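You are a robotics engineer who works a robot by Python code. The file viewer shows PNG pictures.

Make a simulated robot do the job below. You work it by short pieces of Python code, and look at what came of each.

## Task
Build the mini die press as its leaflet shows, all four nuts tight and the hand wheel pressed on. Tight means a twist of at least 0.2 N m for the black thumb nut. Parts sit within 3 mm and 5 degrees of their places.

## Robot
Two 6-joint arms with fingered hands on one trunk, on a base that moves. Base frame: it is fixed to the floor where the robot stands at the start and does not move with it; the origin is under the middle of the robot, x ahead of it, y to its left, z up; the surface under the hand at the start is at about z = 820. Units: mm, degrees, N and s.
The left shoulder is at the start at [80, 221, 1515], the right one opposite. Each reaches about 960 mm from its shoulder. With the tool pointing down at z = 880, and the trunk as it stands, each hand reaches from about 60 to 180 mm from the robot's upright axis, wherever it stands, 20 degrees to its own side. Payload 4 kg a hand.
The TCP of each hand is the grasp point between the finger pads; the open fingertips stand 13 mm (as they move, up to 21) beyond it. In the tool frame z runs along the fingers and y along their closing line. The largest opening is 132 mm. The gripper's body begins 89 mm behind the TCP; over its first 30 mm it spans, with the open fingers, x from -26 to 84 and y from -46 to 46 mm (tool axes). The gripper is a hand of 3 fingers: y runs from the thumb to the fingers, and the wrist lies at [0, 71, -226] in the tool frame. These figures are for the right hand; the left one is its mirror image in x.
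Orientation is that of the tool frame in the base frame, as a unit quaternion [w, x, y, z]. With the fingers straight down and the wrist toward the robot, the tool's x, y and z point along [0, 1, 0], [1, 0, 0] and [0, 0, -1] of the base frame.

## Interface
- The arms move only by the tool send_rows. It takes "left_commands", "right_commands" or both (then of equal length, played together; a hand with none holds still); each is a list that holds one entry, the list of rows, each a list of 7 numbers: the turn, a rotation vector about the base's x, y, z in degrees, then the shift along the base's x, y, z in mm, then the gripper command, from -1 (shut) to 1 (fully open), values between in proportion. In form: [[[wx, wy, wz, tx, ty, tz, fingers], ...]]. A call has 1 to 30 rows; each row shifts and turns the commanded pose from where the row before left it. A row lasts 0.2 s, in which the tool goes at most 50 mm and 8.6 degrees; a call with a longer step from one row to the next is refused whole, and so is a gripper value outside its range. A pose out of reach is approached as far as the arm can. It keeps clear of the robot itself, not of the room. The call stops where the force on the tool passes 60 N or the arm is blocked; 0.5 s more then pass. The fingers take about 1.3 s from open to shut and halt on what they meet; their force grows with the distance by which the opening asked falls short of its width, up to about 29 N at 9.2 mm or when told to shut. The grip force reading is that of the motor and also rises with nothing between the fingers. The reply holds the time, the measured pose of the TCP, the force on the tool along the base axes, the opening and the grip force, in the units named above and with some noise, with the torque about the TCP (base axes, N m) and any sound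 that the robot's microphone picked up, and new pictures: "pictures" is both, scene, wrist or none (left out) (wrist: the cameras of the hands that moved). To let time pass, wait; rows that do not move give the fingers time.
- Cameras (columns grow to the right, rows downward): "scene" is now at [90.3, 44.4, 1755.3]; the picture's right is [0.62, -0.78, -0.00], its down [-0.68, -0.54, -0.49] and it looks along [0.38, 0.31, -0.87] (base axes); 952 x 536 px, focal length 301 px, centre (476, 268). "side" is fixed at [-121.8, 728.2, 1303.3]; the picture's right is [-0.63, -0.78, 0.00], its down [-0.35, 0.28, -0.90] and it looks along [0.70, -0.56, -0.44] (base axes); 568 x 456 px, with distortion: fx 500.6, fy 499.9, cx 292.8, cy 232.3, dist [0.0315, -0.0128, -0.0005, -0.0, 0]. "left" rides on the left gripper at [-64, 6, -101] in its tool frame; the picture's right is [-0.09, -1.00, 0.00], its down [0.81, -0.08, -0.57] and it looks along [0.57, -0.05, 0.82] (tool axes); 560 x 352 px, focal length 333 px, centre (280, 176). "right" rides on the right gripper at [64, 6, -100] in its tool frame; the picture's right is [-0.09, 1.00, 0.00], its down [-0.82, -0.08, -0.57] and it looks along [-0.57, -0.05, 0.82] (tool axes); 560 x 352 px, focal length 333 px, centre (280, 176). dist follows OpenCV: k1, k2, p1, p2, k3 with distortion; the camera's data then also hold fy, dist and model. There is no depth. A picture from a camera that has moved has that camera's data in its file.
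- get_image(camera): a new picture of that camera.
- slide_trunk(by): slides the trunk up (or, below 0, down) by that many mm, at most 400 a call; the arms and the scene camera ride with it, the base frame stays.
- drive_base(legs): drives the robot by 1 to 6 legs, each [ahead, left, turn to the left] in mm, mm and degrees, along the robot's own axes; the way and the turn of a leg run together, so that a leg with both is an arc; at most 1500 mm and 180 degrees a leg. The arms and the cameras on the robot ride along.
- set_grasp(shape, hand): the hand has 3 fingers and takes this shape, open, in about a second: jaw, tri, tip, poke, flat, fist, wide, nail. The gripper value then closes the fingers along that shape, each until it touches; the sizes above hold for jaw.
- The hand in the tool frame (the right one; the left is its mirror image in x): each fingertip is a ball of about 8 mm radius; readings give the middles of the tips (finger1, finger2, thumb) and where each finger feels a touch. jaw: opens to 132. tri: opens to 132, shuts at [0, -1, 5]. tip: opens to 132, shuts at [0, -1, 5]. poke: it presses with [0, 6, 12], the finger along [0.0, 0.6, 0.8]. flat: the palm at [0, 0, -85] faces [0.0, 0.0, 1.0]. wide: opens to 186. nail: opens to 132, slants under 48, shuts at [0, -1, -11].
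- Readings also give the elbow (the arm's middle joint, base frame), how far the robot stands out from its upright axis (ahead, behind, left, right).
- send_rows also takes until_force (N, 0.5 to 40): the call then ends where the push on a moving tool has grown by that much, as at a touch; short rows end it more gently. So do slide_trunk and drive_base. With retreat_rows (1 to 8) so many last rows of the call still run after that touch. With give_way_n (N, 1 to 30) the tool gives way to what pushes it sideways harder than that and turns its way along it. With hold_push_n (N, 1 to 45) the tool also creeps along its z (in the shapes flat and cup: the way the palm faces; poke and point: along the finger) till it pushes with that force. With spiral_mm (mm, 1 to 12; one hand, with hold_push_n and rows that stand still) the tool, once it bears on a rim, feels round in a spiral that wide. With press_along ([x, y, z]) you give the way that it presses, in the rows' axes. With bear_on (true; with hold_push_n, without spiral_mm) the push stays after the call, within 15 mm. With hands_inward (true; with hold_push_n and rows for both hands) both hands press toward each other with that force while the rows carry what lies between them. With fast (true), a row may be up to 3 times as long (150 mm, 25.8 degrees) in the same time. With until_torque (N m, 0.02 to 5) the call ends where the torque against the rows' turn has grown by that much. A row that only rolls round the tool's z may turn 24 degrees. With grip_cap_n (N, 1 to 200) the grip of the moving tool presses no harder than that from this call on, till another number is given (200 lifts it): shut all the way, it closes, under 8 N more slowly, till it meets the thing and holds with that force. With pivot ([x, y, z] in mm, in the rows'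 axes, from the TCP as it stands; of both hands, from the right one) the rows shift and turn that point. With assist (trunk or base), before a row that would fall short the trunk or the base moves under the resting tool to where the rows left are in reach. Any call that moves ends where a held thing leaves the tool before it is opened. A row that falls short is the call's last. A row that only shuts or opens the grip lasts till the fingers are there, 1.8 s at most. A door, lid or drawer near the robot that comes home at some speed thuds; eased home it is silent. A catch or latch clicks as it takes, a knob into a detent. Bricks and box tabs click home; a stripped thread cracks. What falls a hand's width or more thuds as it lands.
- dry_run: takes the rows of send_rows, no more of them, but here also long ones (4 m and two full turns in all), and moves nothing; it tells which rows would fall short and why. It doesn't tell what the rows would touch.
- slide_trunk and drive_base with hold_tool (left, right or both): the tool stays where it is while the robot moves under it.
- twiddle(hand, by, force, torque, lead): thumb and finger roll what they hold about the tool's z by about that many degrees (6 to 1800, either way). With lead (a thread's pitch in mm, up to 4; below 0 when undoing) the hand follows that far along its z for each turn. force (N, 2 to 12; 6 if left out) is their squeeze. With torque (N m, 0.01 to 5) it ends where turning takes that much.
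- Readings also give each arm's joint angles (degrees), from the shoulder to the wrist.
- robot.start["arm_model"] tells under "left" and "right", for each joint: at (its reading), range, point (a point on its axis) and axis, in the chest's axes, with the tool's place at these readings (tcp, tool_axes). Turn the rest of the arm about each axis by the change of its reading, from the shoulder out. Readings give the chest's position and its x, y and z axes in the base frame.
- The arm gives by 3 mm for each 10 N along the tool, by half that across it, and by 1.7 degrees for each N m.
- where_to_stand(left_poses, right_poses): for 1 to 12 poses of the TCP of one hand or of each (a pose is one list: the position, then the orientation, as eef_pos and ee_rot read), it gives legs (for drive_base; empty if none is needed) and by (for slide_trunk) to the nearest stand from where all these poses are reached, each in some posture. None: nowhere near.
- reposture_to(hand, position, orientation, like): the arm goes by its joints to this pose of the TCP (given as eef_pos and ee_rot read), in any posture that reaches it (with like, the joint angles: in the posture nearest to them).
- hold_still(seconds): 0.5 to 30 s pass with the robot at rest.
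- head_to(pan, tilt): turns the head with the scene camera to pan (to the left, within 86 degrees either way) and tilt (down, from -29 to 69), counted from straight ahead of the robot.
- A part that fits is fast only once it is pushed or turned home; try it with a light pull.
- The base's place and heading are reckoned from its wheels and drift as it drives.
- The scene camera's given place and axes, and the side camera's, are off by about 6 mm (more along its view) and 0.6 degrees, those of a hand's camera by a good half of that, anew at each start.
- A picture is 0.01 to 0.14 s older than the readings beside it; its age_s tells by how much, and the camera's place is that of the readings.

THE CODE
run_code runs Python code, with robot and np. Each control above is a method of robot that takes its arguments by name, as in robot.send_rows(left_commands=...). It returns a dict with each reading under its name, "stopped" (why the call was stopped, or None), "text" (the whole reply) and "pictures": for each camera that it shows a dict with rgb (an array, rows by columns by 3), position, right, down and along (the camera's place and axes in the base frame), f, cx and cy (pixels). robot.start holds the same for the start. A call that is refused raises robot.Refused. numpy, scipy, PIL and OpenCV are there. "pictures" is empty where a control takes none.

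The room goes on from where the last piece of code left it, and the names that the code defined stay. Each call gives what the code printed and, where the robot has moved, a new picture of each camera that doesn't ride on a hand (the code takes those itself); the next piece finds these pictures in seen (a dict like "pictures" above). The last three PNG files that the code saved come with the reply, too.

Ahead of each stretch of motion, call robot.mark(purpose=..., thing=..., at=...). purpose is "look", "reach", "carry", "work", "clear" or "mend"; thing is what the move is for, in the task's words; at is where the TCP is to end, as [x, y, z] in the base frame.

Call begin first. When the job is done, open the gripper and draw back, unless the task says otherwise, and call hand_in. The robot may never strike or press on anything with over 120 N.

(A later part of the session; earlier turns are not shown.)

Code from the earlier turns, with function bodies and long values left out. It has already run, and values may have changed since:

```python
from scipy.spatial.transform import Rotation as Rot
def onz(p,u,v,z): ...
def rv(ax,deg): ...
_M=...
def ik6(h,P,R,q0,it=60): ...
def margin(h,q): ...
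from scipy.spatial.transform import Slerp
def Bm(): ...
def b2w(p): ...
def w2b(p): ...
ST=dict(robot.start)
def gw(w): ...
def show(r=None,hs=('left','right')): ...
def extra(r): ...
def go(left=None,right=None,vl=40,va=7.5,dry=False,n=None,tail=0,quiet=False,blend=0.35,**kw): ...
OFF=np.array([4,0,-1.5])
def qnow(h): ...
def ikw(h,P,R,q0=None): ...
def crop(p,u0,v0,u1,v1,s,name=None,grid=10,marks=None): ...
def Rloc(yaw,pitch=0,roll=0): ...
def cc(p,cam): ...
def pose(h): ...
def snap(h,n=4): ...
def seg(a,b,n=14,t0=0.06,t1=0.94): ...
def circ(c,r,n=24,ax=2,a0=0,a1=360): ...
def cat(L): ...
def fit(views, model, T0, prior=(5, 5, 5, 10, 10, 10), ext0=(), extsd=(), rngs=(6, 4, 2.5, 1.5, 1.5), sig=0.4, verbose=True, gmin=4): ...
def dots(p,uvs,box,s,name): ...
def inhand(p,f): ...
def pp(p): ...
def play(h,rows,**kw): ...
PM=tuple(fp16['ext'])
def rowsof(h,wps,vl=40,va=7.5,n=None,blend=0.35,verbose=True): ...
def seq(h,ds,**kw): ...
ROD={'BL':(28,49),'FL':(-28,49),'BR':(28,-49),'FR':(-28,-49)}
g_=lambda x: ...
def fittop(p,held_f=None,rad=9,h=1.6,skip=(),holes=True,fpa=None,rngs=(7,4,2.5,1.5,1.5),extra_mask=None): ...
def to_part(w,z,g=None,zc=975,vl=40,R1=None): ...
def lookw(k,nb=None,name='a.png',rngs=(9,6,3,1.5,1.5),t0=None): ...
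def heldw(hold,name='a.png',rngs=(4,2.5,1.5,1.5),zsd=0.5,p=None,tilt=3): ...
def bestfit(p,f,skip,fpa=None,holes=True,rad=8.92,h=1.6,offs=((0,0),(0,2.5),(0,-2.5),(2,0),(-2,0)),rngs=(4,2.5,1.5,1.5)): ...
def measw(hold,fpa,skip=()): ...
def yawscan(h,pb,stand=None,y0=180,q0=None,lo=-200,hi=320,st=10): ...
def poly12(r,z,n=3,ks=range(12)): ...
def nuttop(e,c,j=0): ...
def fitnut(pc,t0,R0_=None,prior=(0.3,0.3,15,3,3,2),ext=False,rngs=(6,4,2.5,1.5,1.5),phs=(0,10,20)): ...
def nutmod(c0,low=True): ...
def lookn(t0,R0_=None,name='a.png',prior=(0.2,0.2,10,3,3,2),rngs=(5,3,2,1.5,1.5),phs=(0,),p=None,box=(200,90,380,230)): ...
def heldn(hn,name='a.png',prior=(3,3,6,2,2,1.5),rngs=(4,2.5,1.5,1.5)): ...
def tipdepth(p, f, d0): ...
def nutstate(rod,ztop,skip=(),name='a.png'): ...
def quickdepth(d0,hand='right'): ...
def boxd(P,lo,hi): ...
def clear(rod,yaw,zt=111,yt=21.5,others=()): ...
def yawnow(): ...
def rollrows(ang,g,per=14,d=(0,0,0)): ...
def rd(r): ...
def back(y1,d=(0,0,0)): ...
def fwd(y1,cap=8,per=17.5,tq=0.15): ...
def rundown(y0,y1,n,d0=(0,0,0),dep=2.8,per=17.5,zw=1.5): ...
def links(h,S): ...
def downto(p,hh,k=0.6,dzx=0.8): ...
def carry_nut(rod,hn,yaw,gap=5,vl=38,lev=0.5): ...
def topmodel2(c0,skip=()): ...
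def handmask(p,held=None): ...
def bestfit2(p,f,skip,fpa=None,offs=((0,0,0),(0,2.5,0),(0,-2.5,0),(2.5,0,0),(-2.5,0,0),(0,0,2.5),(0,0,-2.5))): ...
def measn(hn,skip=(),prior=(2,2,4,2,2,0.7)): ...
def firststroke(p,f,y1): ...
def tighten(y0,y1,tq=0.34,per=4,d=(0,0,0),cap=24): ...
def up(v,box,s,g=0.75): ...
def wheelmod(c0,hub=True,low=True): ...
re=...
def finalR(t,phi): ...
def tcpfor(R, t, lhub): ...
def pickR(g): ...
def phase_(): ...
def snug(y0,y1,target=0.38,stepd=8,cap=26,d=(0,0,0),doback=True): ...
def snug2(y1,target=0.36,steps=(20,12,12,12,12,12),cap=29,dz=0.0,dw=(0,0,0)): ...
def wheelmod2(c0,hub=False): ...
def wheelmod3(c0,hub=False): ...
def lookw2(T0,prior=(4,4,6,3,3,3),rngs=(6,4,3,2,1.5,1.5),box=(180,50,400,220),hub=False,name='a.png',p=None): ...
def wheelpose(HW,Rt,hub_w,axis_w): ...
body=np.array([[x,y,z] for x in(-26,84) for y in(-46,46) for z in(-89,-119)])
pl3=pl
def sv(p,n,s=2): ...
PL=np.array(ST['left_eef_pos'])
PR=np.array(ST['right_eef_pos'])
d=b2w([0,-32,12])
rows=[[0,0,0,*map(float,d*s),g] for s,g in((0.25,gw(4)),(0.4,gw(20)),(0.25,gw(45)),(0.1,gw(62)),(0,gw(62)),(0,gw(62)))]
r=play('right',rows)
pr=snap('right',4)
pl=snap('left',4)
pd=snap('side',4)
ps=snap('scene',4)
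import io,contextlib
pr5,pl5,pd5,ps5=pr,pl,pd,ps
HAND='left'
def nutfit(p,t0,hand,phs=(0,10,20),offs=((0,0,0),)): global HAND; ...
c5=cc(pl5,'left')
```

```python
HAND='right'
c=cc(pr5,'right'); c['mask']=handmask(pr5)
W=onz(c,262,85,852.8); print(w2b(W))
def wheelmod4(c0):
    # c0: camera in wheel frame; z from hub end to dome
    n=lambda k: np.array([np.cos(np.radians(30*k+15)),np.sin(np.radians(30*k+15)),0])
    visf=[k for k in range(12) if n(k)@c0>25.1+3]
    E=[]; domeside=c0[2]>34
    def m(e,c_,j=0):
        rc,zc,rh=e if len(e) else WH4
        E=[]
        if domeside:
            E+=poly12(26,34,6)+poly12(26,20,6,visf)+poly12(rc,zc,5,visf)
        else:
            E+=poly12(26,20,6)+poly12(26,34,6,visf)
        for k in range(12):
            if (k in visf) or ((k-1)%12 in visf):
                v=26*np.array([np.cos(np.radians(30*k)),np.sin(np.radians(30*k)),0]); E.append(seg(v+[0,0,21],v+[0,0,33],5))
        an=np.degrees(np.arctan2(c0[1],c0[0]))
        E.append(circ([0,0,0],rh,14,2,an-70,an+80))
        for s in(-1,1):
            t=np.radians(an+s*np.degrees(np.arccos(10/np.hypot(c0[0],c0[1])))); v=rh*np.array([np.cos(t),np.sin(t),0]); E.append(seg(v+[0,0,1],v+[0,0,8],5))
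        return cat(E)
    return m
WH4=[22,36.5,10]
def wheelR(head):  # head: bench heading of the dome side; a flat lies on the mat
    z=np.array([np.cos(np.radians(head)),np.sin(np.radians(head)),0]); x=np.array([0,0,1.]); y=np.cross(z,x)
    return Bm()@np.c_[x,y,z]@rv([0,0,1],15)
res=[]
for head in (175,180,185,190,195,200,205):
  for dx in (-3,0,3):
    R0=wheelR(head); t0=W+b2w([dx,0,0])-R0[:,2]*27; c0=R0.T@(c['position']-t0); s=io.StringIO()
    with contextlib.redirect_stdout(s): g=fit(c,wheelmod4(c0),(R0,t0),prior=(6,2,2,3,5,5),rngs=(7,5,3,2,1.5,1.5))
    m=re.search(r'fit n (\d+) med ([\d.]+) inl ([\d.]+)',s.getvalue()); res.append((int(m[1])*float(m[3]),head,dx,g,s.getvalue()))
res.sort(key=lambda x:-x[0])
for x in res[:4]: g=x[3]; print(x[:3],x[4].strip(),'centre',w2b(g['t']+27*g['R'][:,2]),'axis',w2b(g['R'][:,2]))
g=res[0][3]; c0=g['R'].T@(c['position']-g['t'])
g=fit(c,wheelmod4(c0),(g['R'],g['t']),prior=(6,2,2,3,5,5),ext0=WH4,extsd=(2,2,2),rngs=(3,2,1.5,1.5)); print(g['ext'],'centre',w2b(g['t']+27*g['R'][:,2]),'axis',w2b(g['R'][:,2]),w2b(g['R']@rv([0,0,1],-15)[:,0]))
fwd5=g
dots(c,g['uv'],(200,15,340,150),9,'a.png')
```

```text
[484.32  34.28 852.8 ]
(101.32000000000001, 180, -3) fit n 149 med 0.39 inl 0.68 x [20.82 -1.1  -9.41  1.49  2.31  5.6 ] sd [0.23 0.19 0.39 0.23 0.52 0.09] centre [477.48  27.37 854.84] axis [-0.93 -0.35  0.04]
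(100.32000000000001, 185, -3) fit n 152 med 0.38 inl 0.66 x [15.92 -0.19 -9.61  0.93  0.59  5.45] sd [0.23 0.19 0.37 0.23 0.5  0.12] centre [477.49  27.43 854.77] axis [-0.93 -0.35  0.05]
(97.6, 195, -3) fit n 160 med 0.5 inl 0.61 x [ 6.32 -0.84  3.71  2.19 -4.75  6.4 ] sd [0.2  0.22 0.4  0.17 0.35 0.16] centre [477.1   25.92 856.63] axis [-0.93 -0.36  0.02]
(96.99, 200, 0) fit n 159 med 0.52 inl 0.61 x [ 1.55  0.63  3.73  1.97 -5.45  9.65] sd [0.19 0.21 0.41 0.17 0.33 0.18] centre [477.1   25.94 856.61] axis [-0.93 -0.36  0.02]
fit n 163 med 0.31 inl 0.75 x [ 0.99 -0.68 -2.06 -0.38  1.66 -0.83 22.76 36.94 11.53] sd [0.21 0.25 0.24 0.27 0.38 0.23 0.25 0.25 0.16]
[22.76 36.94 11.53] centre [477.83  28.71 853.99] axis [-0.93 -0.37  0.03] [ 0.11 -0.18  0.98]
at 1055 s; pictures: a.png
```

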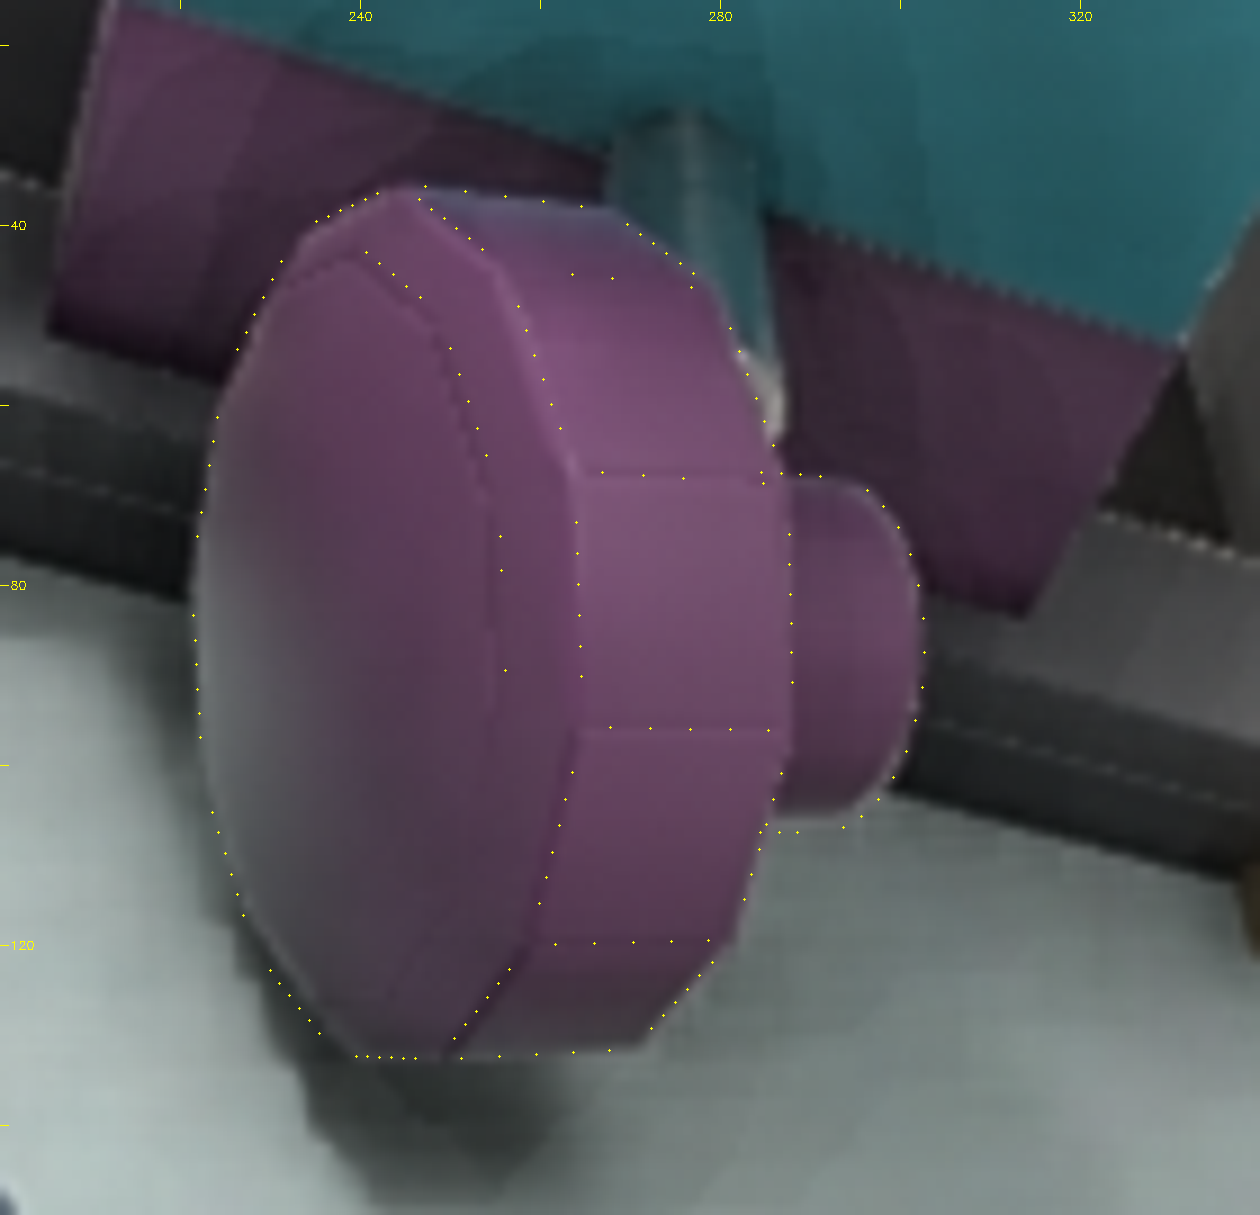

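```python
print(PM,_M['right']['rg'])
WC=np.array([477.8,28.7,853.8]); 
def Rpin(h,rho): return rv([0,0,1],h)@Rloc(0,0,rho)
def Rrim(h,t,phi): return rv([0,0,1],h-90)@finalR(t,phi)
def mq(Pb,Rb_,q0=None):
    q,ok=ikw('right',b2w(Pb),Bm()@Rb_,q0); return (round(margin('right',q)) if ok else -99),q.round().astype(int).tolist()
print('pinch at the wheel')
for rho in (40,50,60,70):
    R=Rpin(21.5,rho); P=WC-R[:,2]*(18+4.5); print(rho,P.round(),mq(P,R))
print('pinch at set-down')
for h in (21.5,35,50,65,80,90):
    print(h,[ (rho,mq(np.array([480,-20,853])-Rpin(h,rho)[:,2]*22.5,Rpin(h,rho))[0]) for rho in (60,45,30,15,0,-15,-30)])
print('rim grip')
for h in (21.5,35,50,65,80,90):
  for t in (14,20):
    print(h,t,[(phi,mq(np.array([480,-25,853]),Rrim(h,t,phi))) for phi in (-8,0,10)])
print('final')
for t in (8,12,16,20):
    print(t,[(phi,mq(np.array([488,0,868.5]),Rrim(90,t,phi))[0],mq(np.array([488,28,868.5]),Rrim(90,t,phi))[0]) for phi in (0,10,20,27,33)])
```

```text
(np.float64(2.8315946862723647), np.float64(110.25036516702305), np.float64(17.1950644629587), np.float64(70.6184628318832), np.float64(38.81718180505085), np.float64(80.26788277328596), np.float64(62.76428077346495), np.float64(94.88342495241183)) [[-107.  107.]
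 [ -66.  124.]
 [   2.  147.]
 [-164.  164.]
 [-115.  115.]
 [-172.  172.]]
pinch at the wheel
40 [483.  15. 871.] (-4, [-17, 28, 44, 30, -119, -17])
50 [484.  13. 868.] (1, [-14, 35, 26, 32, -114, -29])
60 [485.  11. 865.] (-99, [-11, 38, 16, 34, -114, -40])
70 [486.   9. 861.] (-99, [-9, 40, 10, 35, -115, -49])
pinch at set-down
21.5 [(60, -99), (45, -6), (30, -9), (15, -11), (0, -11), (-15, -11), (-30, -9)]
35 [(60, -99), (45, -99), (30, -9), (15, -11), (0, -12), (-15, -11), (-30, -9)]
50 [(60, -99), (45, -99), (30, -6), (15, -10), (0, -10), (-15, -9), (-30, -7)]
65 [(60, -99), (45, -99), (30, 0), (15, -7), (0, -7), (-15, -4), (-30, -2)]
80 [(60, -99), (45, -99), (30, -99), (15, -3), (0, -2), (-15, 2), (-30, 6)]
90 [(60, -99), (45, -99), (30, -99), (15, 0), (0, 3), (-15, 8), (-30, 13)]
rim grip
21.5 14 [(-8, (51, [-18, -13, 69, 113, -51, -25])), (0, (52, [-20, -14, 72, 108, -45, -25])), (10, (51, [-23, -15, 76, 101, -37, -25]))]
21.5 20 [(-8, (52, [-17, -14, 75, 103, -49, -11])), (0, (51, [-20, -15, 78, 97, -42, -11])), (10, (50, [-24, -16, 81, 88, -35, -8]))]
35 14 [(-8, (45, [-7, -8, 65, 96, -70, -18])), (0, (49, [-9, -10, 69, 92, -66, -20])), (10, (54, [-11, -12, 73, 86, -59, -23]))]
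35 20 [(-8, (46, [-7, -9, 71, 90, -69, -8])), (0, (51, [-9, -11, 75, 85, -64, -9])), (10, (53, [-12, -13, 78, 79, -57, -11]))]
50 14 [(-8, (27, [-1, 0, 56, 85, -88, -18])), (0, (31, [-1, -2, 61, 81, -84, -21])), (10, (36, [-3, -5, 66, 76, -79, -25]))]
50 20 [(-8, (28, [-1, -2, 63, 80, -87, -9])), (0, (32, [-2, -4, 68, 76, -83, -12])), (10, (38, [-4, -7, 72, 72, -77, -16]))]
65 14 [(-8, (13, [2, 11, 42, 74, -102, -24])), (0, (17, [1, 8, 49, 71, -98, -27])), (10, (21, [0, 5, 56, 68, -94, -32]))]
65 20 [(-8, (14, [1, 9, 51, 71, -101, -15])), (0, (17, [0, 5, 57, 68, -98, -18])), (10, (22, [-1, 2, 63, 65, -93, -23]))]
80 14 [(-8, (-99, [1, 31, 9, 60, -106, -41])), (0, (10, [1, 24, 23, 59, -105, -41])), (10, (12, [1, 17, 38, 58, -103, -42]))]
80 20 [(-8, (6, [0, 23, 28, 60, -109, -28])), (0, (8, [0, 18, 40, 59, -107, -29])), (10, (12, [0, 12, 50, 56, -103, -32]))]
90 14 [(-8, (-99, [0, 33, 10, 52, -113, -42])), (0, (-99, [0, 33, 10, 50, -108, -49])), (10, (-99, [0, 27, 23, 50, -105, -51]))]
90 20 [(-8, (-99, [-1, 38, 2, 49, -107, -41])), (0, (-99, [-1, 35, 8, 49, -104, -45])), (10, (8, [-1, 21, 36, 49, -107, -41]))]
final
8 [(0, -99, -99), (10, -99, -99), (20, -99, -99), (27, 17, 20), (33, 18, 21)]
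12 [(0, -99, -99), (10, -99, -99), (20, 13, 16), (27, 15, 18), (33, 18, 20)]
16 [(0, -99, -99), (10, 9, 12), (20, 12, 15), (27, 15, 18), (33, 18, 21)]
20 [(0, 7, 10), (10, 8, 11), (20, 12, 15), (27, 15, 18), (33, 19, 21)]
at 1055 s; pictures: none, as the robot has not moved
```

```python
def mq2(Pb,Rb_,dz=0,q0s=None):
    C=np.array(ST['chest axes']).T; c=np.array(ST['chest position'])+[0,0,dz]
    out=[]
    for q0 in (q0s or [qnow('right'),np.array([-30,10,90,-20,-70,-150.]),np.array([-10,10,70,40,-90,-150.]),np.array([-10,10,70,60,-90,130.])]):
        q,ok=ik6('right',C.T@(b2w(Pb)-c)-OFF,C.T@Bm()@Rb_,np.array(q0,float))
        if ok:
            q=(q+180)%360-180; out.append((round(margin('right',q)),q.round().astype(int).tolist()))
    return max(out) if out else (-99,None)
print('flipped pinch')
for rho in (20,30,40,50,60,70):
    R=Rpin(21.5,rho)@rv([0,0,1],180); P=WC-R[:,2]*(19+4.5); print(rho,P.round(),mq2(P,R),mq2(P,R,-80))
print('thumb on dome, trunk change')
for rho in (40,50,60,70):
    R=Rpin(21.5,rho); P=WC-R[:,2]*(18+4.5); print(rho,[(dz,mq2(P,R,dz)) for dz in (-100,-50,30)])
print('pitched')
for rho in (45,55,65):
  for pit in (10,20):
    R=Rpin(21.5,rho)@rv([1,0,0],-pit); P=WC-R[:,2]*(18+4.5); print(rho,pit,R[:,2].round(2),mq2(P,R),mq2(P,R,-50))
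```

```text
flipped pinch
20 [481.  21. 876.] (-2, [-26, 1, 91, 16, -50, -174]) (2, [-26, 1, 104, 14, -63, -170])
30 [482.  18. 874.] (-5, [-20, 1, 87, 32, -49, 177]) (-3, [-20, 1, 101, 27, -61, -175])
40 [483.  15. 872.] (4, [-15, 2, 82, 47, -50, 168]) (-7, [-15, 1, 97, 41, -60, 179])
50 [484.  12. 869.] (13, [-11, 4, 74, 62, -53, 159]) (-2, [-11, 2, 90, 54, -60, 174])
60 [485.  10. 866.] (21, [-7, 7, 63, 75, -57, 151]) (4, [-7, 3, 83, 66, -62, 168])
70 [486.   8. 862.] (30, [-4, 13, 49, 87, -62, 142]) (10, [-4, 6, 73, 78, -64, 162])
thumb on dome, trunk change
40 [(-100, (-21, [-17, 23, 69, 38, -136, -3])), (-50, (-13, [-17, 25, 59, 33, -128, -10])), (30, (5, [-17, 34, 30, 28, -110, -22]))]
50 [(-100, (-19, [-14, 25, 62, 43, -134, -10])), (-50, (-11, [-14, 27, 49, 37, -126, -19])), (30, (-99, None))]
60 [(-100, (-17, [-11, 27, 52, 46, -132, -20])), (-50, (-8, [-11, 33, 33, 39, -123, -31])), (30, (-99, None))]
70 [(-100, (-14, [-9, 56, -12, 37, -111, -52])), (-50, (-99, None)), (30, (-99, None))]
pitched
45 10 [-0.09  0.71 -0.7 ] (0, [-14, 20, 56, 36, -115, -17]) (-8, [-14, 17, 69, 40, -123, -10])
45 20 [ 0.07  0.74 -0.66] (6, [-13, 11, 68, 40, -109, -14]) (0, [-13, 10, 79, 42, -115, -8])
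55 10 [-0.13  0.81 -0.56] (2, [-11, 24, 43, 40, -113, -27]) (-7, [-11, 20, 59, 45, -122, -18])
55 20 [ 0.04  0.84 -0.54] (6, [-9, 15, 58, 46, -109, -23]) (0, [-9, 12, 71, 48, -115, -15])
65 10 [-0.17  0.89 -0.42] (-99, None) (-5, [-8, 24, 45, 48, -120, -28])
65 20 [ 0.01  0.92 -0.4 ] (7, [-7, 21, 42, 50, -108, -33]) (0, [-7, 15, 60, 54, -115, -23])
at 1055 s; pictures: none, as the robot has not moved
```

```python
def pinchpose(WCb,axb,rho=60,loc=64,u=17.5,s=16):
    h=np.degrees(np.arctan2(-axb[1],-axb[0])); n=np.array([np.cos(np.radians(h)),np.sin(np.radians(h)),0]); out=np.array([n[1],-n[0],0])
    rad=out*np.sin(np.radians(loc))+np.array([0,0,np.cos(np.radians(loc))])
    R=Rpin(h,rho)@rv([1,0,0],-s); Fm=WCb+15*n+u*rad
    return Fm-R@[0,16.7,4.7],R,rad,n
WCb=w2b(fwd5['t']+27*fwd5['R'][:,2]); axb=w2b(fwd5['R'][:,2])
Pq,Rq,rad,n=pinchpose(WCb,axb); print(Pq,Rq.round(2),mq(Pq,Rq))
for nm,t in (('f1',[12,16.7,4.7]),('f2',[-12,16.7,4.7]),('th',[0,-17.5,3.6])):
    x=Pq+Rq@t; d=x-WCb; print(nm,x,'axial %.1f r %.1f'%(d@n,np.linalg.norm(d-(d@n)*n)))
print('pre',mq(Pq+rad*26,Rq), (body@Rq.T+Pq)[:,2].min())
for s2 in (16,22,30):
  for rho in (55,60,65):
    R=rv([0,0,1],-(s2-16))@Rpin(21.5,rho)@rv([1,0,0],-16); print(s2,rho,[mq(Pq+np.array([da,-50,0]),R) for da in (0,-20)])
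PR,RR=pose('right')
go(right=[(b2w(Pq+rad*26),Bm()@Rq,gw(32)),(b2w(Pq),Bm()@Rq,gw(32))],vl=25,va=6,dry=True);
```

```text
[481.44  13.3  861.62] [[-0.18  0.98 -0.05]
 [ 0.46  0.13  0.88]
 [ 0.87  0.14 -0.48]] (6, [-9, 23, 42, 46, -109, -30])
f1 [495.36  25.22 872.06] axial 15.0 r 20.5
f2 [499.8   14.07 851.27] axial 15.0 r 21.9
th [464.08  14.11 857.48] axial -18.2 r 9.2
pre (3, [-6, 22, 44, 44, -112, -30]) 875.5406051884078
16 55 [(1, [-4, 18, 52, 40, -114, -29]), (0, [-4, 14, 58, 41, -115, -28])]
16 60 [(2, [-3, 21, 44, 42, -113, -34]), (0, [-3, 17, 51, 43, -115, -32])]
16 65 [(3, [-2, 26, 33, 43, -112, -40]), (0, [-2, 20, 43, 44, -115, -37])]
22 55 [(3, [-3, 14, 58, 44, -112, -24]), (2, [-3, 11, 63, 44, -113, -22])]
22 60 [(3, [-2, 17, 51, 46, -112, -28]), (2, [-2, 13, 57, 47, -113, -27])]
22 65 [(4, [-1, 20, 43, 48, -111, -34]), (2, [-1, 15, 50, 49, -113, -32])]
30 55 [(7, [-3, 9, 64, 48, -108, -17]), (6, [-3, 6, 69, 48, -109, -16])]
30 60 [(7, [-1, 11, 59, 51, -108, -22]), (6, [-1, 7, 64, 51, -109, -21])]
30 65 [(7, [0, 13, 53, 53, -108, -27]), (6, [0, 9, 58, 54, -109, -25])]
right n 7 margins [10, 9, 7, 5, 4, 3, 5, 6] q [  -9.   23.   42.   46. -109.  -30.]
every row is in reach
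right fingertips at the last pose, as now bent (base frame): [[487.0, 173.0, 876.0], [494.0, 163.0, 855.0], [420.0, 135.0, 855.0]]
at 1055 s; pictures: scene, side
```

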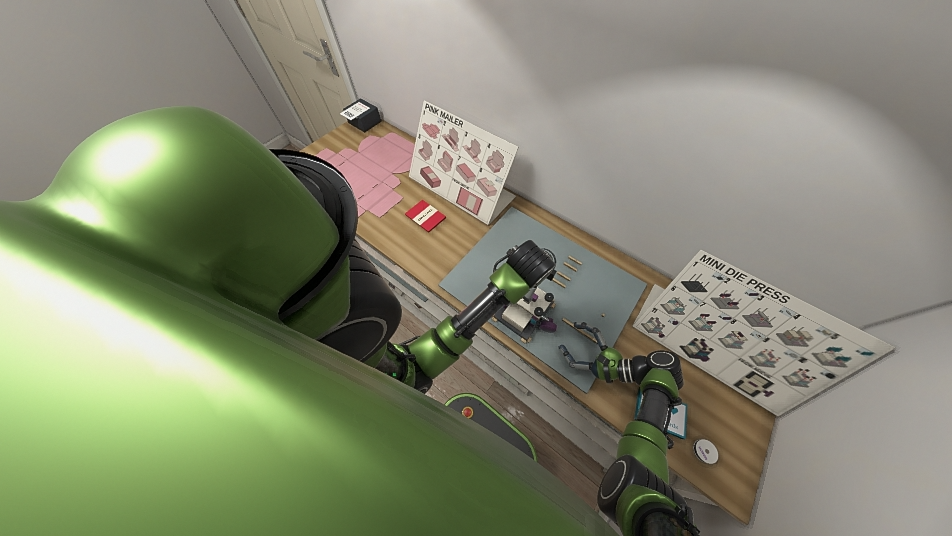

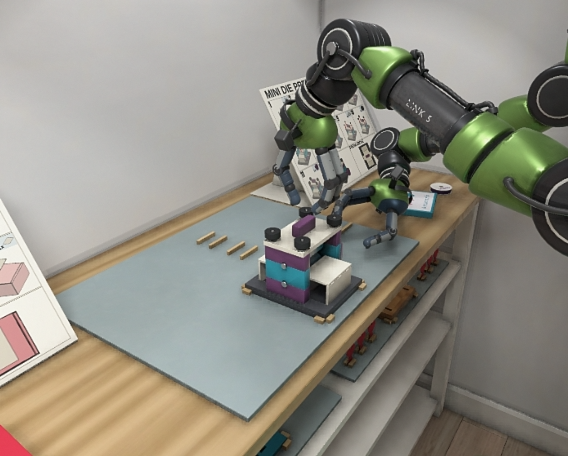

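```python
robot.mark(purpose='mend',thing='hand wheel: pinch it and draw it out from the press',at=[float(x) for x in b2w(Pq)])
r=go(right=[(b2w(Pq+rad*22),Bm()@Rq,gw(33))],vl=20,va=5,tail=1)
def lookw4(g0,box=(190,30,380,220),prior=(4,4,3,3,3,4),name='a.png',p=None,rngs=(6,4,3,2,1.5,1.5),inh=False):
    p=p or snap('right'); c=cc(p,'right'); c['mask']=handmask(p); best=None
    R0,t0=(p['R']@g0[0],p['P']+p['R']@g0[1]) if inh else (g0['R'],g0['t'])
    for o in ((0,0,0),(2,0,0),(-2,0,0),(0,2,0),(0,-2,0),(0,0,2),(0,0,-2)):
        s=io.StringIO(); t1=t0+b2w(o); c0=R0.T@(c['position']-t1)
        with contextlib.redirect_stdout(s): g=fit(c,wheelmod4(c0),(R0,t1),prior=prior,rngs=rngs)
        m=re.search(r'fit n (\d+) med ([\d.]+) inl ([\d.]+)',s.getvalue()); sc=int(m[1])*float(m[3])
        if best is None or sc>best[0]: best=(sc,g,m.groups())
    g=best[1]; cen=g['t']+27*g['R'][:,2]; ax=w2b(g['R'][:,2])
    ph=np.degrees(np.arctan2(g['R'][2,1],g['R'][2,0]))%30
    print(best[2],'centre',w2b(cen),'axis',ax.round(3).tolist(),'hub heading %.1f'%np.degrees(np.arctan2(-ax[1],-ax[0])),'phase(15=flat down) %.1f'%ph,'| in hand',p['R'].T@(cen-p['P']),(p['R'].T@g['R'][:,2]).round(3).tolist())
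    dots(c,g['uv'],box,6,name); return p,g
WH4=[22.3,36.9,11.0]
p,g6=lookw4(fwd5)
```

```text
right b [486.81  -4.32 870.83] yaw 7.7 z [-0.052, 0.877, -0.478] F [-0.48  0.14  1.1 ] T [-0.03  0.07  0.02] w 32.2 g 0.0 q [-6, 22, 45, 45, -112, -30]
  | right joints allow a turn about the tool's z of: [190.0, -150.0]
('158', '0.54', '0.6') centre [475.61  29.26 853.57] axis [-0.923, -0.383, 0.045] hub heading 22.6 phase(15=flat down) 27.7 | in hand [ 2.61 -8.9  38.27] [0.031, -0.95, -0.31]
at 1057 s; pictures: scene, side, a.png
```

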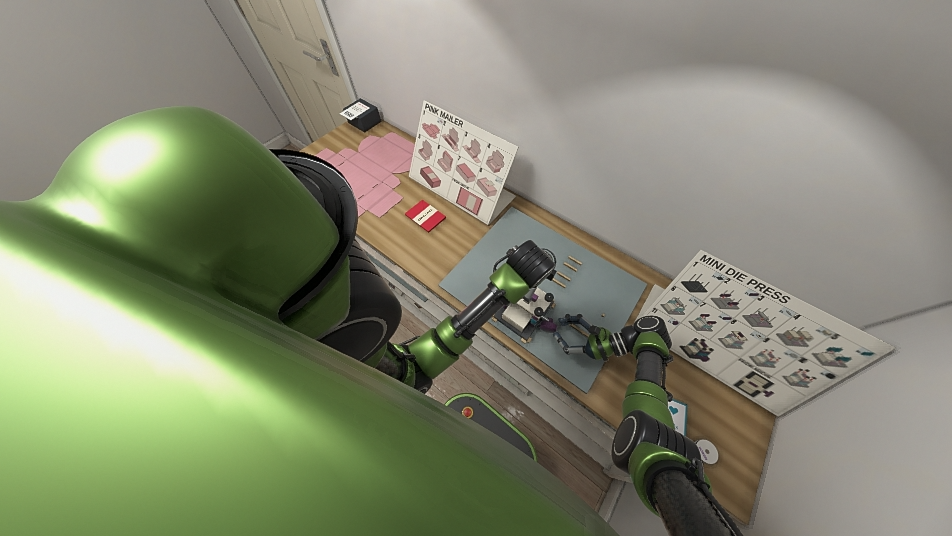

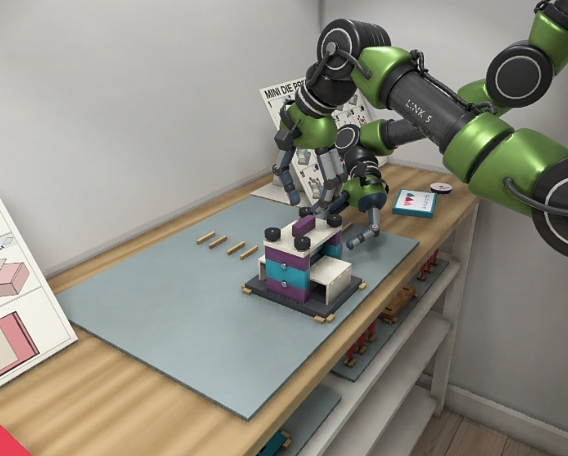

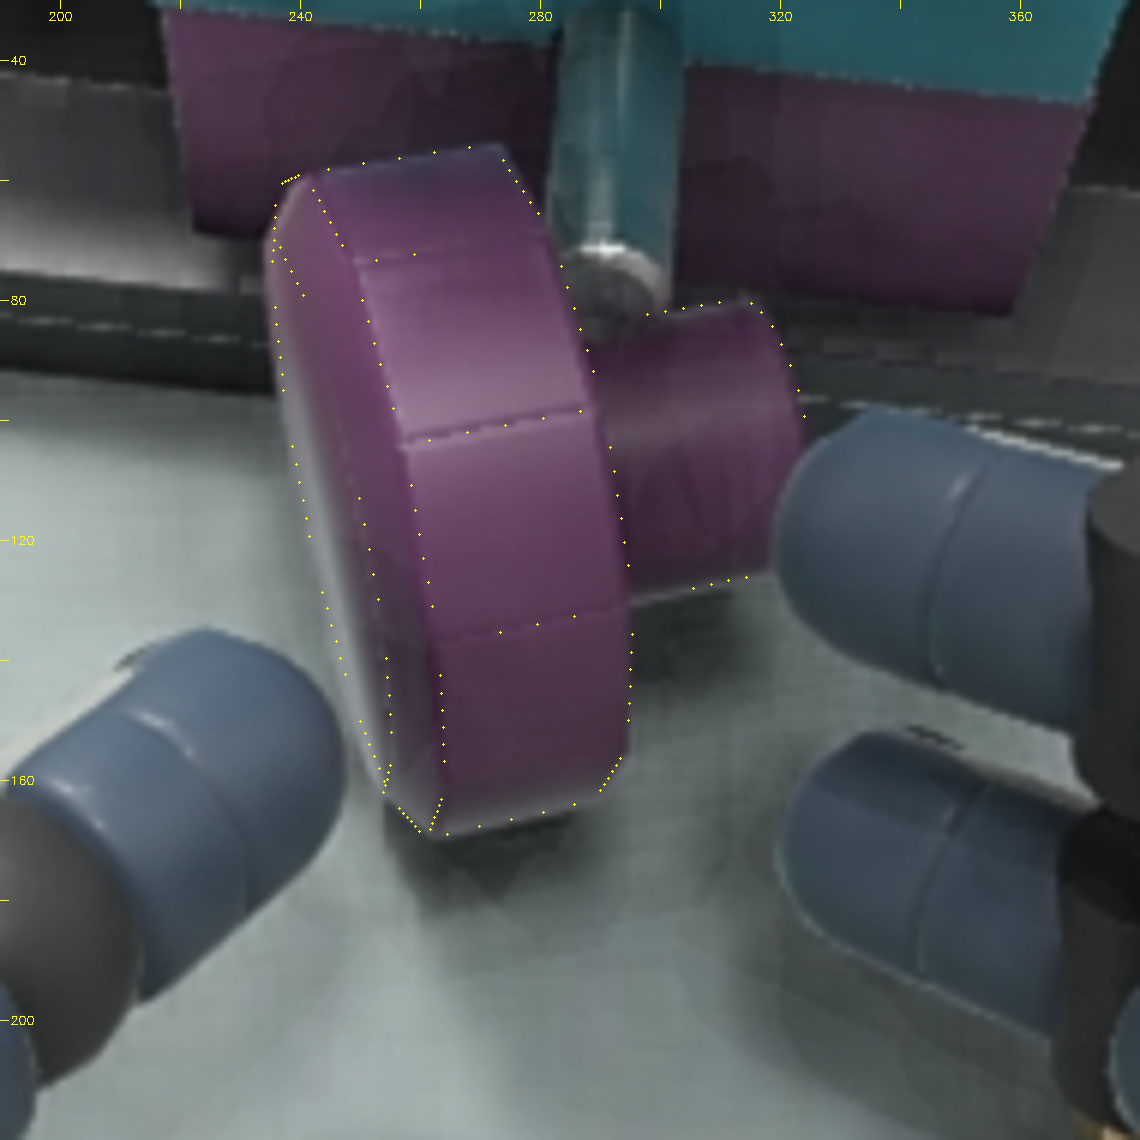

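```python
WCb=w2b(g6['t']+27*g6['R'][:,2]); axb=w2b(g6['R'][:,2])
Pq,Rq,rad,n=pinchpose(WCb,axb,s=17,u=18); d=Pq-w2b(p['P']); print(d)
seq('right',[d*0.2,d*0.33,d*0.25,d*0.14,d*0.08,[0,0,0]],until_force=3)
p,g7=lookw4(g6)
def tipsw(p,g):
    cen=g['t']+27*g['R'][:,2]
    for nm,t in zip(('f1','f2','th'),p['tips']):
        x=p['P']+p['R']@t; dd=x-cen; ax=-(dd@g['R'][:,2]); print(nm,w2b(x),'axial(+hub) %.1f r %.1f'%(ax,np.sqrt(dd@dd-ax*ax)))
tipsw(p,g7)
```

```text
[-7.29 18.05 -9.56]
right b [479.64  13.12 862.2 ] yaw 7.8 z [-0.052, 0.876, -0.48] F [ 0.26  0.55 -0.5 ] T [ 0.02 -0.01  0.01] w 32.6 g 0.1 q [-9, 22, 43, 46, -110, -30]
  | right joints allow a turn about the tool's z of: [50.0, -150.0]
('152', '0.54', '0.59') centre [475.58  28.44 853.5 ] axis [-0.923, -0.383, 0.048] hub heading 22.5 phase(15=flat down) 27.1 | in hand [ 0.33 -3.14 17.81] [0.035, -0.95, -0.311]
f1 [500.18  26.61 873.34] axial(+hub) 21.0 r 23.7
f2 [504.68  15.75 852.65] axial(+hub) 22.0 r 22.9
th [454.75  12.85 856.89] axial(+hub) -25.4 r 6.8
at 1059 s; pictures: scene, side, a.png
```

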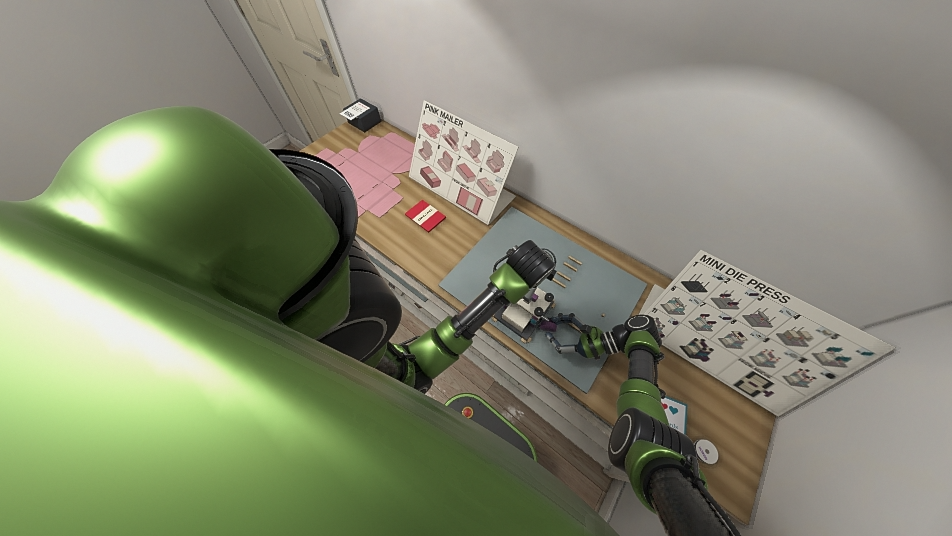

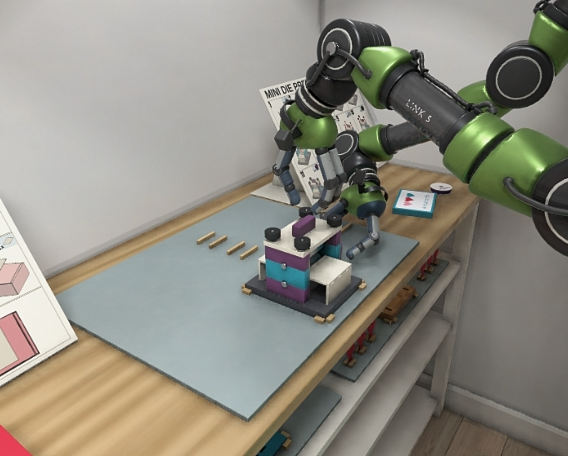

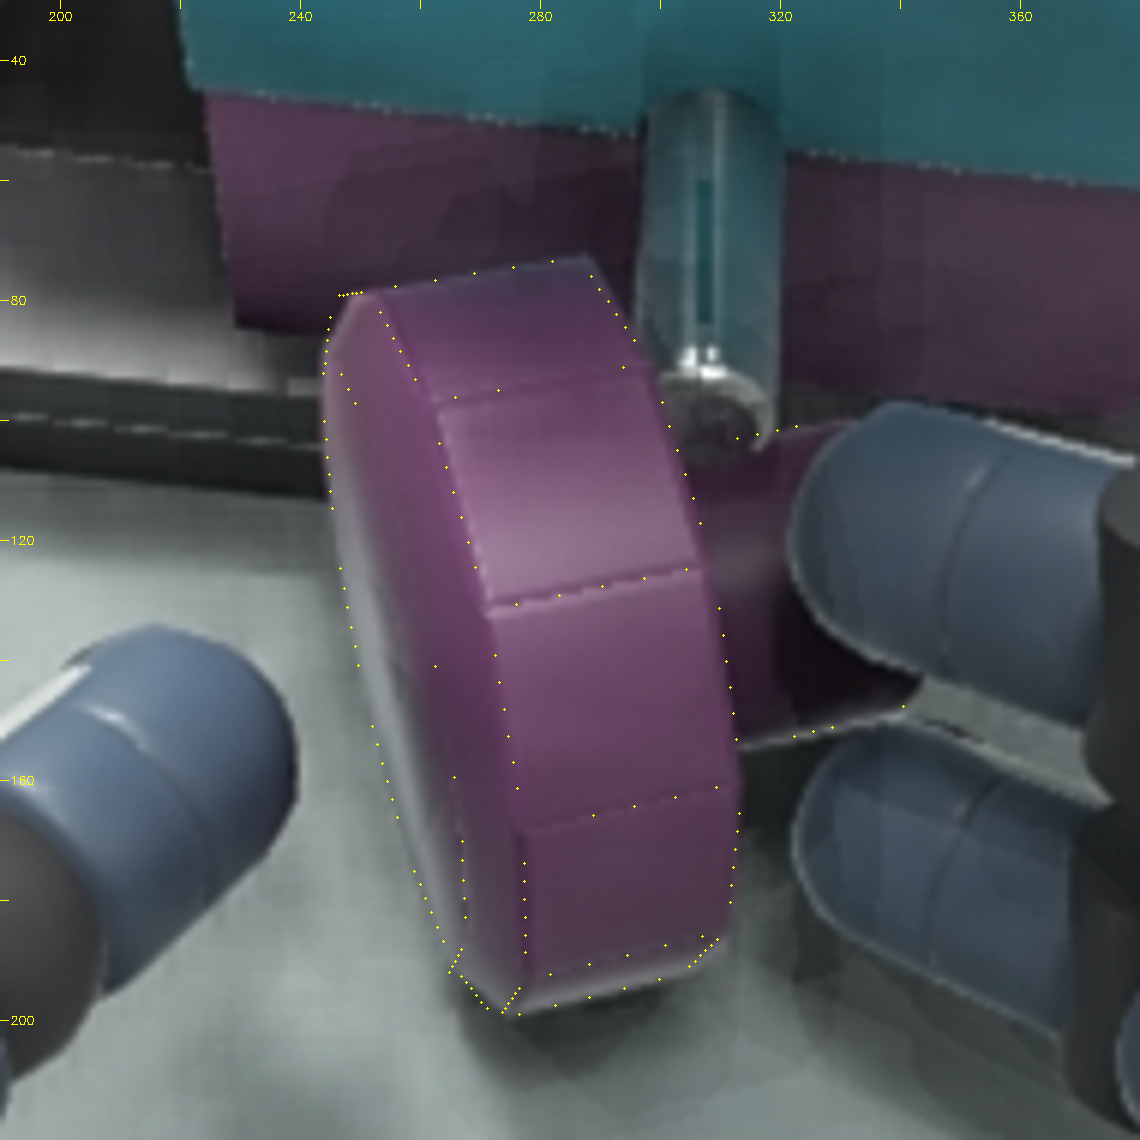

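```python
r=play('right',[[0,0,0,0,0,0,gw(23)],[0,0,0,0,0,0,gw(9)],[0,0,0,0,0,0,gw(9)]],grip_cap_n=6); show(r,['right']); extra(r)
p,g8=lookw4(g7); tipsw(p,g8)
```

```text
right b [479.62  12.94 862.35] yaw 7.7 z [-0.05, 0.876, -0.48] F [ 1.2  -0.87  2.1 ] T [ 0.01  0.01 -0.05] w 16.4 g 5.8 q [-9, 22, 44, 46, -110, -30]
  | right_touch: [[8.7, 12.6, 9.8], [-6.7, 12.7, 9.3], [0.5, -9.3, 6.3]]
  | right joints allow a turn about the tool's z of: [50.0, -150.0]
('117', '0.43', '0.62') centre [475.68  27.42 854.55] axis [-0.915, -0.403, 0.036] hub heading 23.8 phase(15=flat down) 26.9 | in hand [ 0.69 -3.03 16.62] [0.015, -0.946, -0.324]
f1 [493.69  24.16 872.4 ] axial(+hub) 14.5 r 21.0
f2 [498.27  14.19 851.83] axial(+hub) 15.4 r 21.3
th [463.67  13.2  857.4 ] axial(+hub) -16.8 r 8.5
at 1061 s; pictures: scene, side, a.png
```

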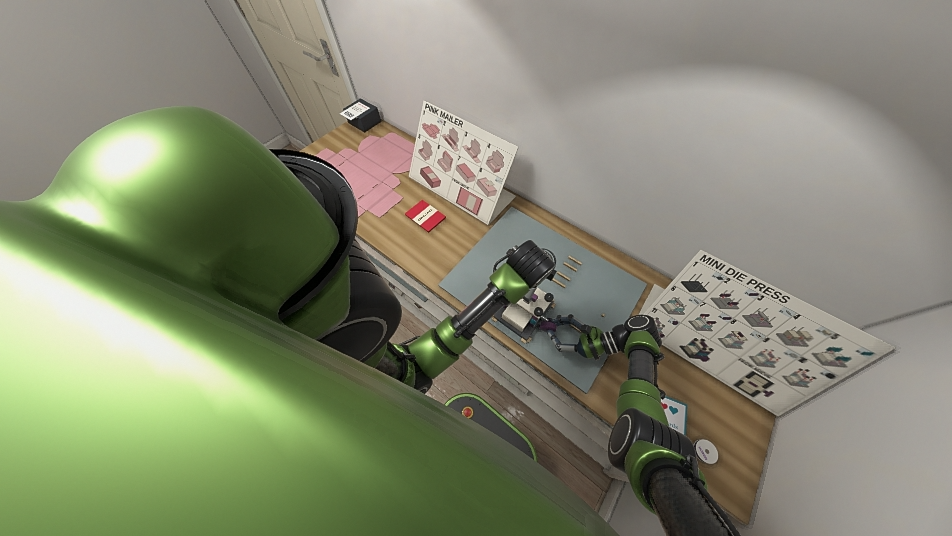

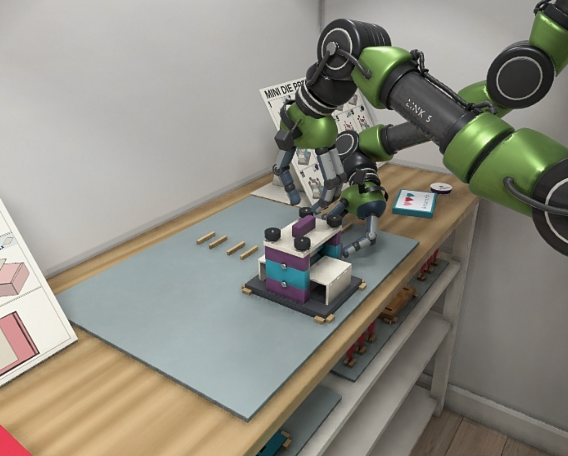

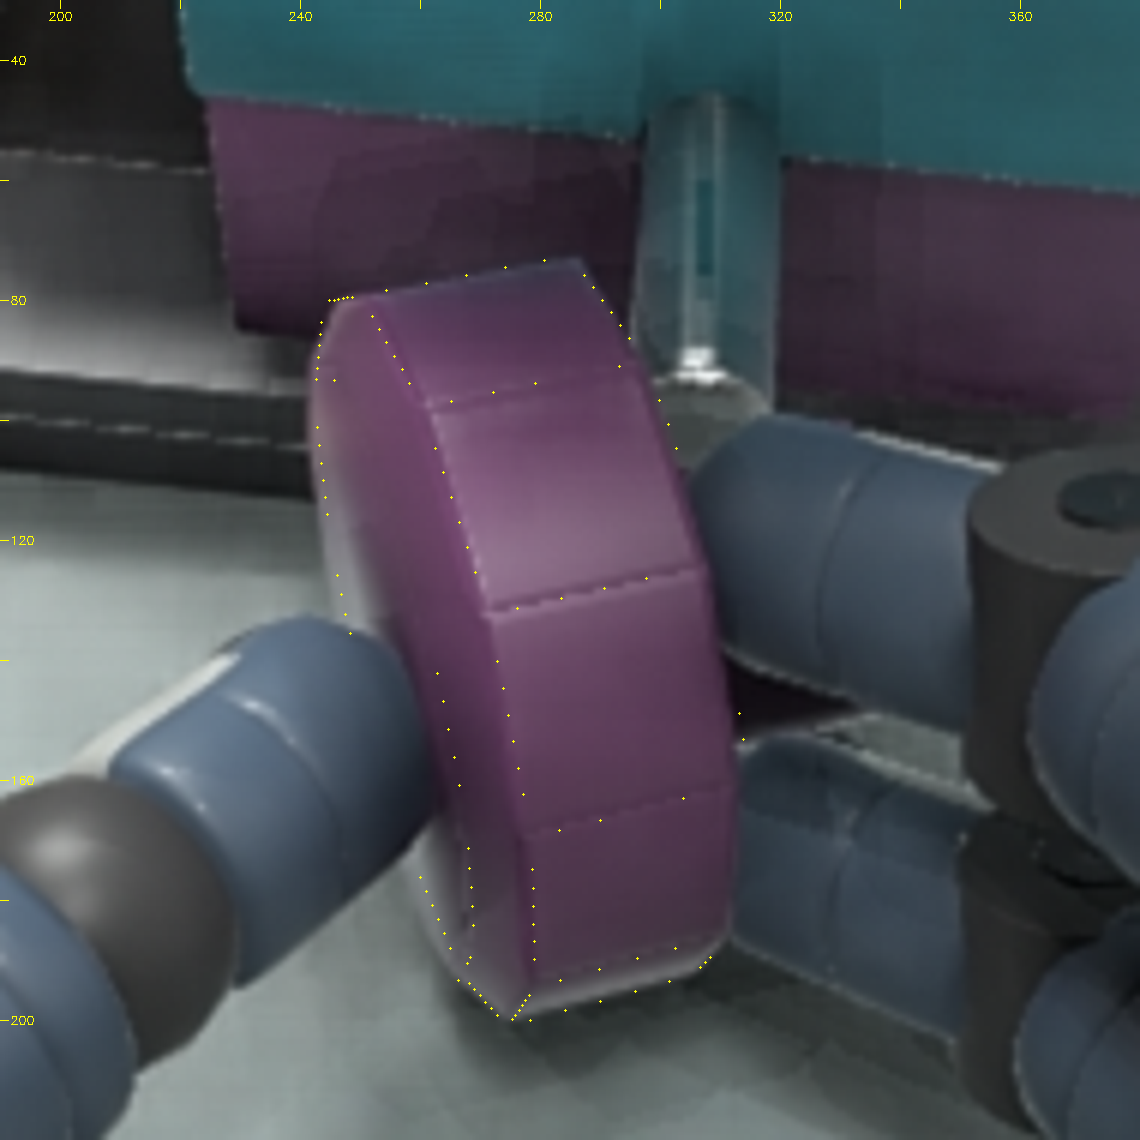

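```python
Hp=inhand(p,g8); P0,R0_=p['P'],p['R']
cenh=Hp[1]+27*Hp[0][:,2]
def setpose(Hp,cen_b,head,roll_dir):
    # wheel frame with axis horizontal, flat down, nearest in the given roll direction
    Rw=R0_@Hp[0]; z=-b2w([np.cos(np.radians(head)),np.sin(np.radians(head)),0])
    k=np.cross(Rw[:,2],z); Ra=Rot.from_rotvec(k/np.linalg.norm(k)*np.arcsin(np.linalg.norm(k))).as_matrix(); Rw1=Ra@Rw
    ph=np.degrees(np.arctan2(Rw1[2,1],Rw1[2,0]))%30
    a=(ph-15)%30 if roll_dir>0 else (ph-15)%30-30
    Rw2=Rw1@rv([0,0,1],a); Rt=Rw2@Hp[0].T
    return b2w(cen_b)-Rt@(Hp[1]+27*Hp[0][:,2]),Rt,a,np.degrees(np.arctan2(Rw2[2,1],Rw2[2,0]))%30
for head in (5,10,15):
  for rd_ in (1,-1):
    P,R,a,ph=setpose(Hp,[474,-28,853.0],head,rd_); print(head,round(a,1),round(ph,1),w2b(P),(Bm().T@R)[:,2].round(2),mq(w2b(P),Bm().T@R),(body@R.T+P)[:,2].min().round(),(R@[-12,16,4.7]+P)[2].round(1))
for h in (5,10,15):
    print(h,[(t,mq(np.array([468,-28,853]),Rrim(h,t,0))) for t in (12,16)])
```

```text
5 11.6 15.0 [472.62 -41.09 863.61] [ 0.26  0.73 -0.63] (10, [-4, 3, 77, 45, -105, -10]) 890.0 855.4
5 -18.4 15.0 [472.93 -44.66 855.73] [ 0.24  0.95 -0.19] (9, [4, 17, 35, 61, -106, -42]) 844.0 844.4
10 11.7 15.0 [473.77 -41.16 863.61] [ 0.2   0.75 -0.63] (7, [-4, 5, 74, 43, -108, -14]) 890.0 855.4
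10 -18.3 15.0 [474.39 -44.68 855.73] [ 0.16  0.97 -0.19] (9, [4, 25, 21, 56, -106, -49]) 844.0 844.4
15 11.8 15.0 [474.92 -41.13 863.61] [ 0.13  0.77 -0.63] (5, [-5, 8, 70, 41, -110, -18]) 890.0 855.4
15 -18.2 15.0 [475.84 -44.59 855.73] [ 0.07  0.98 -0.19] (-99, [3, 29, 15, 51, -107, -53]) 844.0 844.4
5 [(12, (0, [-39, -15, 72, 164, -25, -69])), (16, (7, [-39, -17, 76, 157, -20, -59]))]
10 [(12, (21, [-34, -16, 72, 143, -29, -52])), (16, (30, [-33, -17, 76, 134, -25, -40]))]
15 [(12, (37, [-28, -16, 72, 127, -36, -40])), (16, (46, [-27, -17, 76, 118, -33, -29]))]
at 1061 s; pictures: none, as the robot has not moved
```

```python
P,R,a,ph=setpose(Hp,[474,-28,856.5],14,1)
sl=Slerp([0,1],Rot.from_matrix([R0_,R]))
wr=[(P0+b2w([3.5,-9,0.5]),R0_,gw(9)),(P0+b2w([3,-26,4]),sl(0.35).as_matrix(),gw(9)),(P,R,gw(9))]
rows,S,m=rowsof('right',wr,vl=11,va=4)
robot.mark(purpose='mend',thing='hand wheel: set it on its rim in the open',at=[float(x) for x in P-[0,0,3.5]])
if m>=3:
    r=play('right',rows+[[0,0,0,0,0,0,gw(9)]],grip_cap_n=7); show(r,['right']); extra(r)
    p,g9=lookw4(Hp,inh=True); tipsw(p,g9)
```

```text
right 8 min margin 4 q [  -5.    7.   72.   41. -110.  -16.]
right b [475.42 -40.   868.07] yaw 0.5 z [0.137, 0.767, -0.627] F [-0.14 -0.48  0.2 ] T [-0.05  0.02  0.02] w 16.4 g 6.8 q [-4, 8, 71, 41, -111, -17]
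  | right_touch: [[9.8, 10.9, 6.4], [-9.8, 10.5, 6.9], [-0.7, -8.7, 5.2]]
  | right joints allow a turn about the tool's z of: [190.0, -160.0]
('127', '0.42', '0.66') centre [475.   -26.19 855.47] axis [-0.977, -0.211, -0.015] hub heading 12.2 phase(15=flat down) 14.6 | in hand [-0.46 -3.1  18.44] [0.025, -0.958, -0.286]
f1 [489.42 -27.78 876.81] axial(+hub) 14.1 r 21.6
f2 [493.83 -43.55 859.93] axial(+hub) 14.8 r 21.4
th [460.21 -38.3  861.41] axial(+hub) -16.9 r 10.7
at 1063 s; pictures: scene, side, a.png
```

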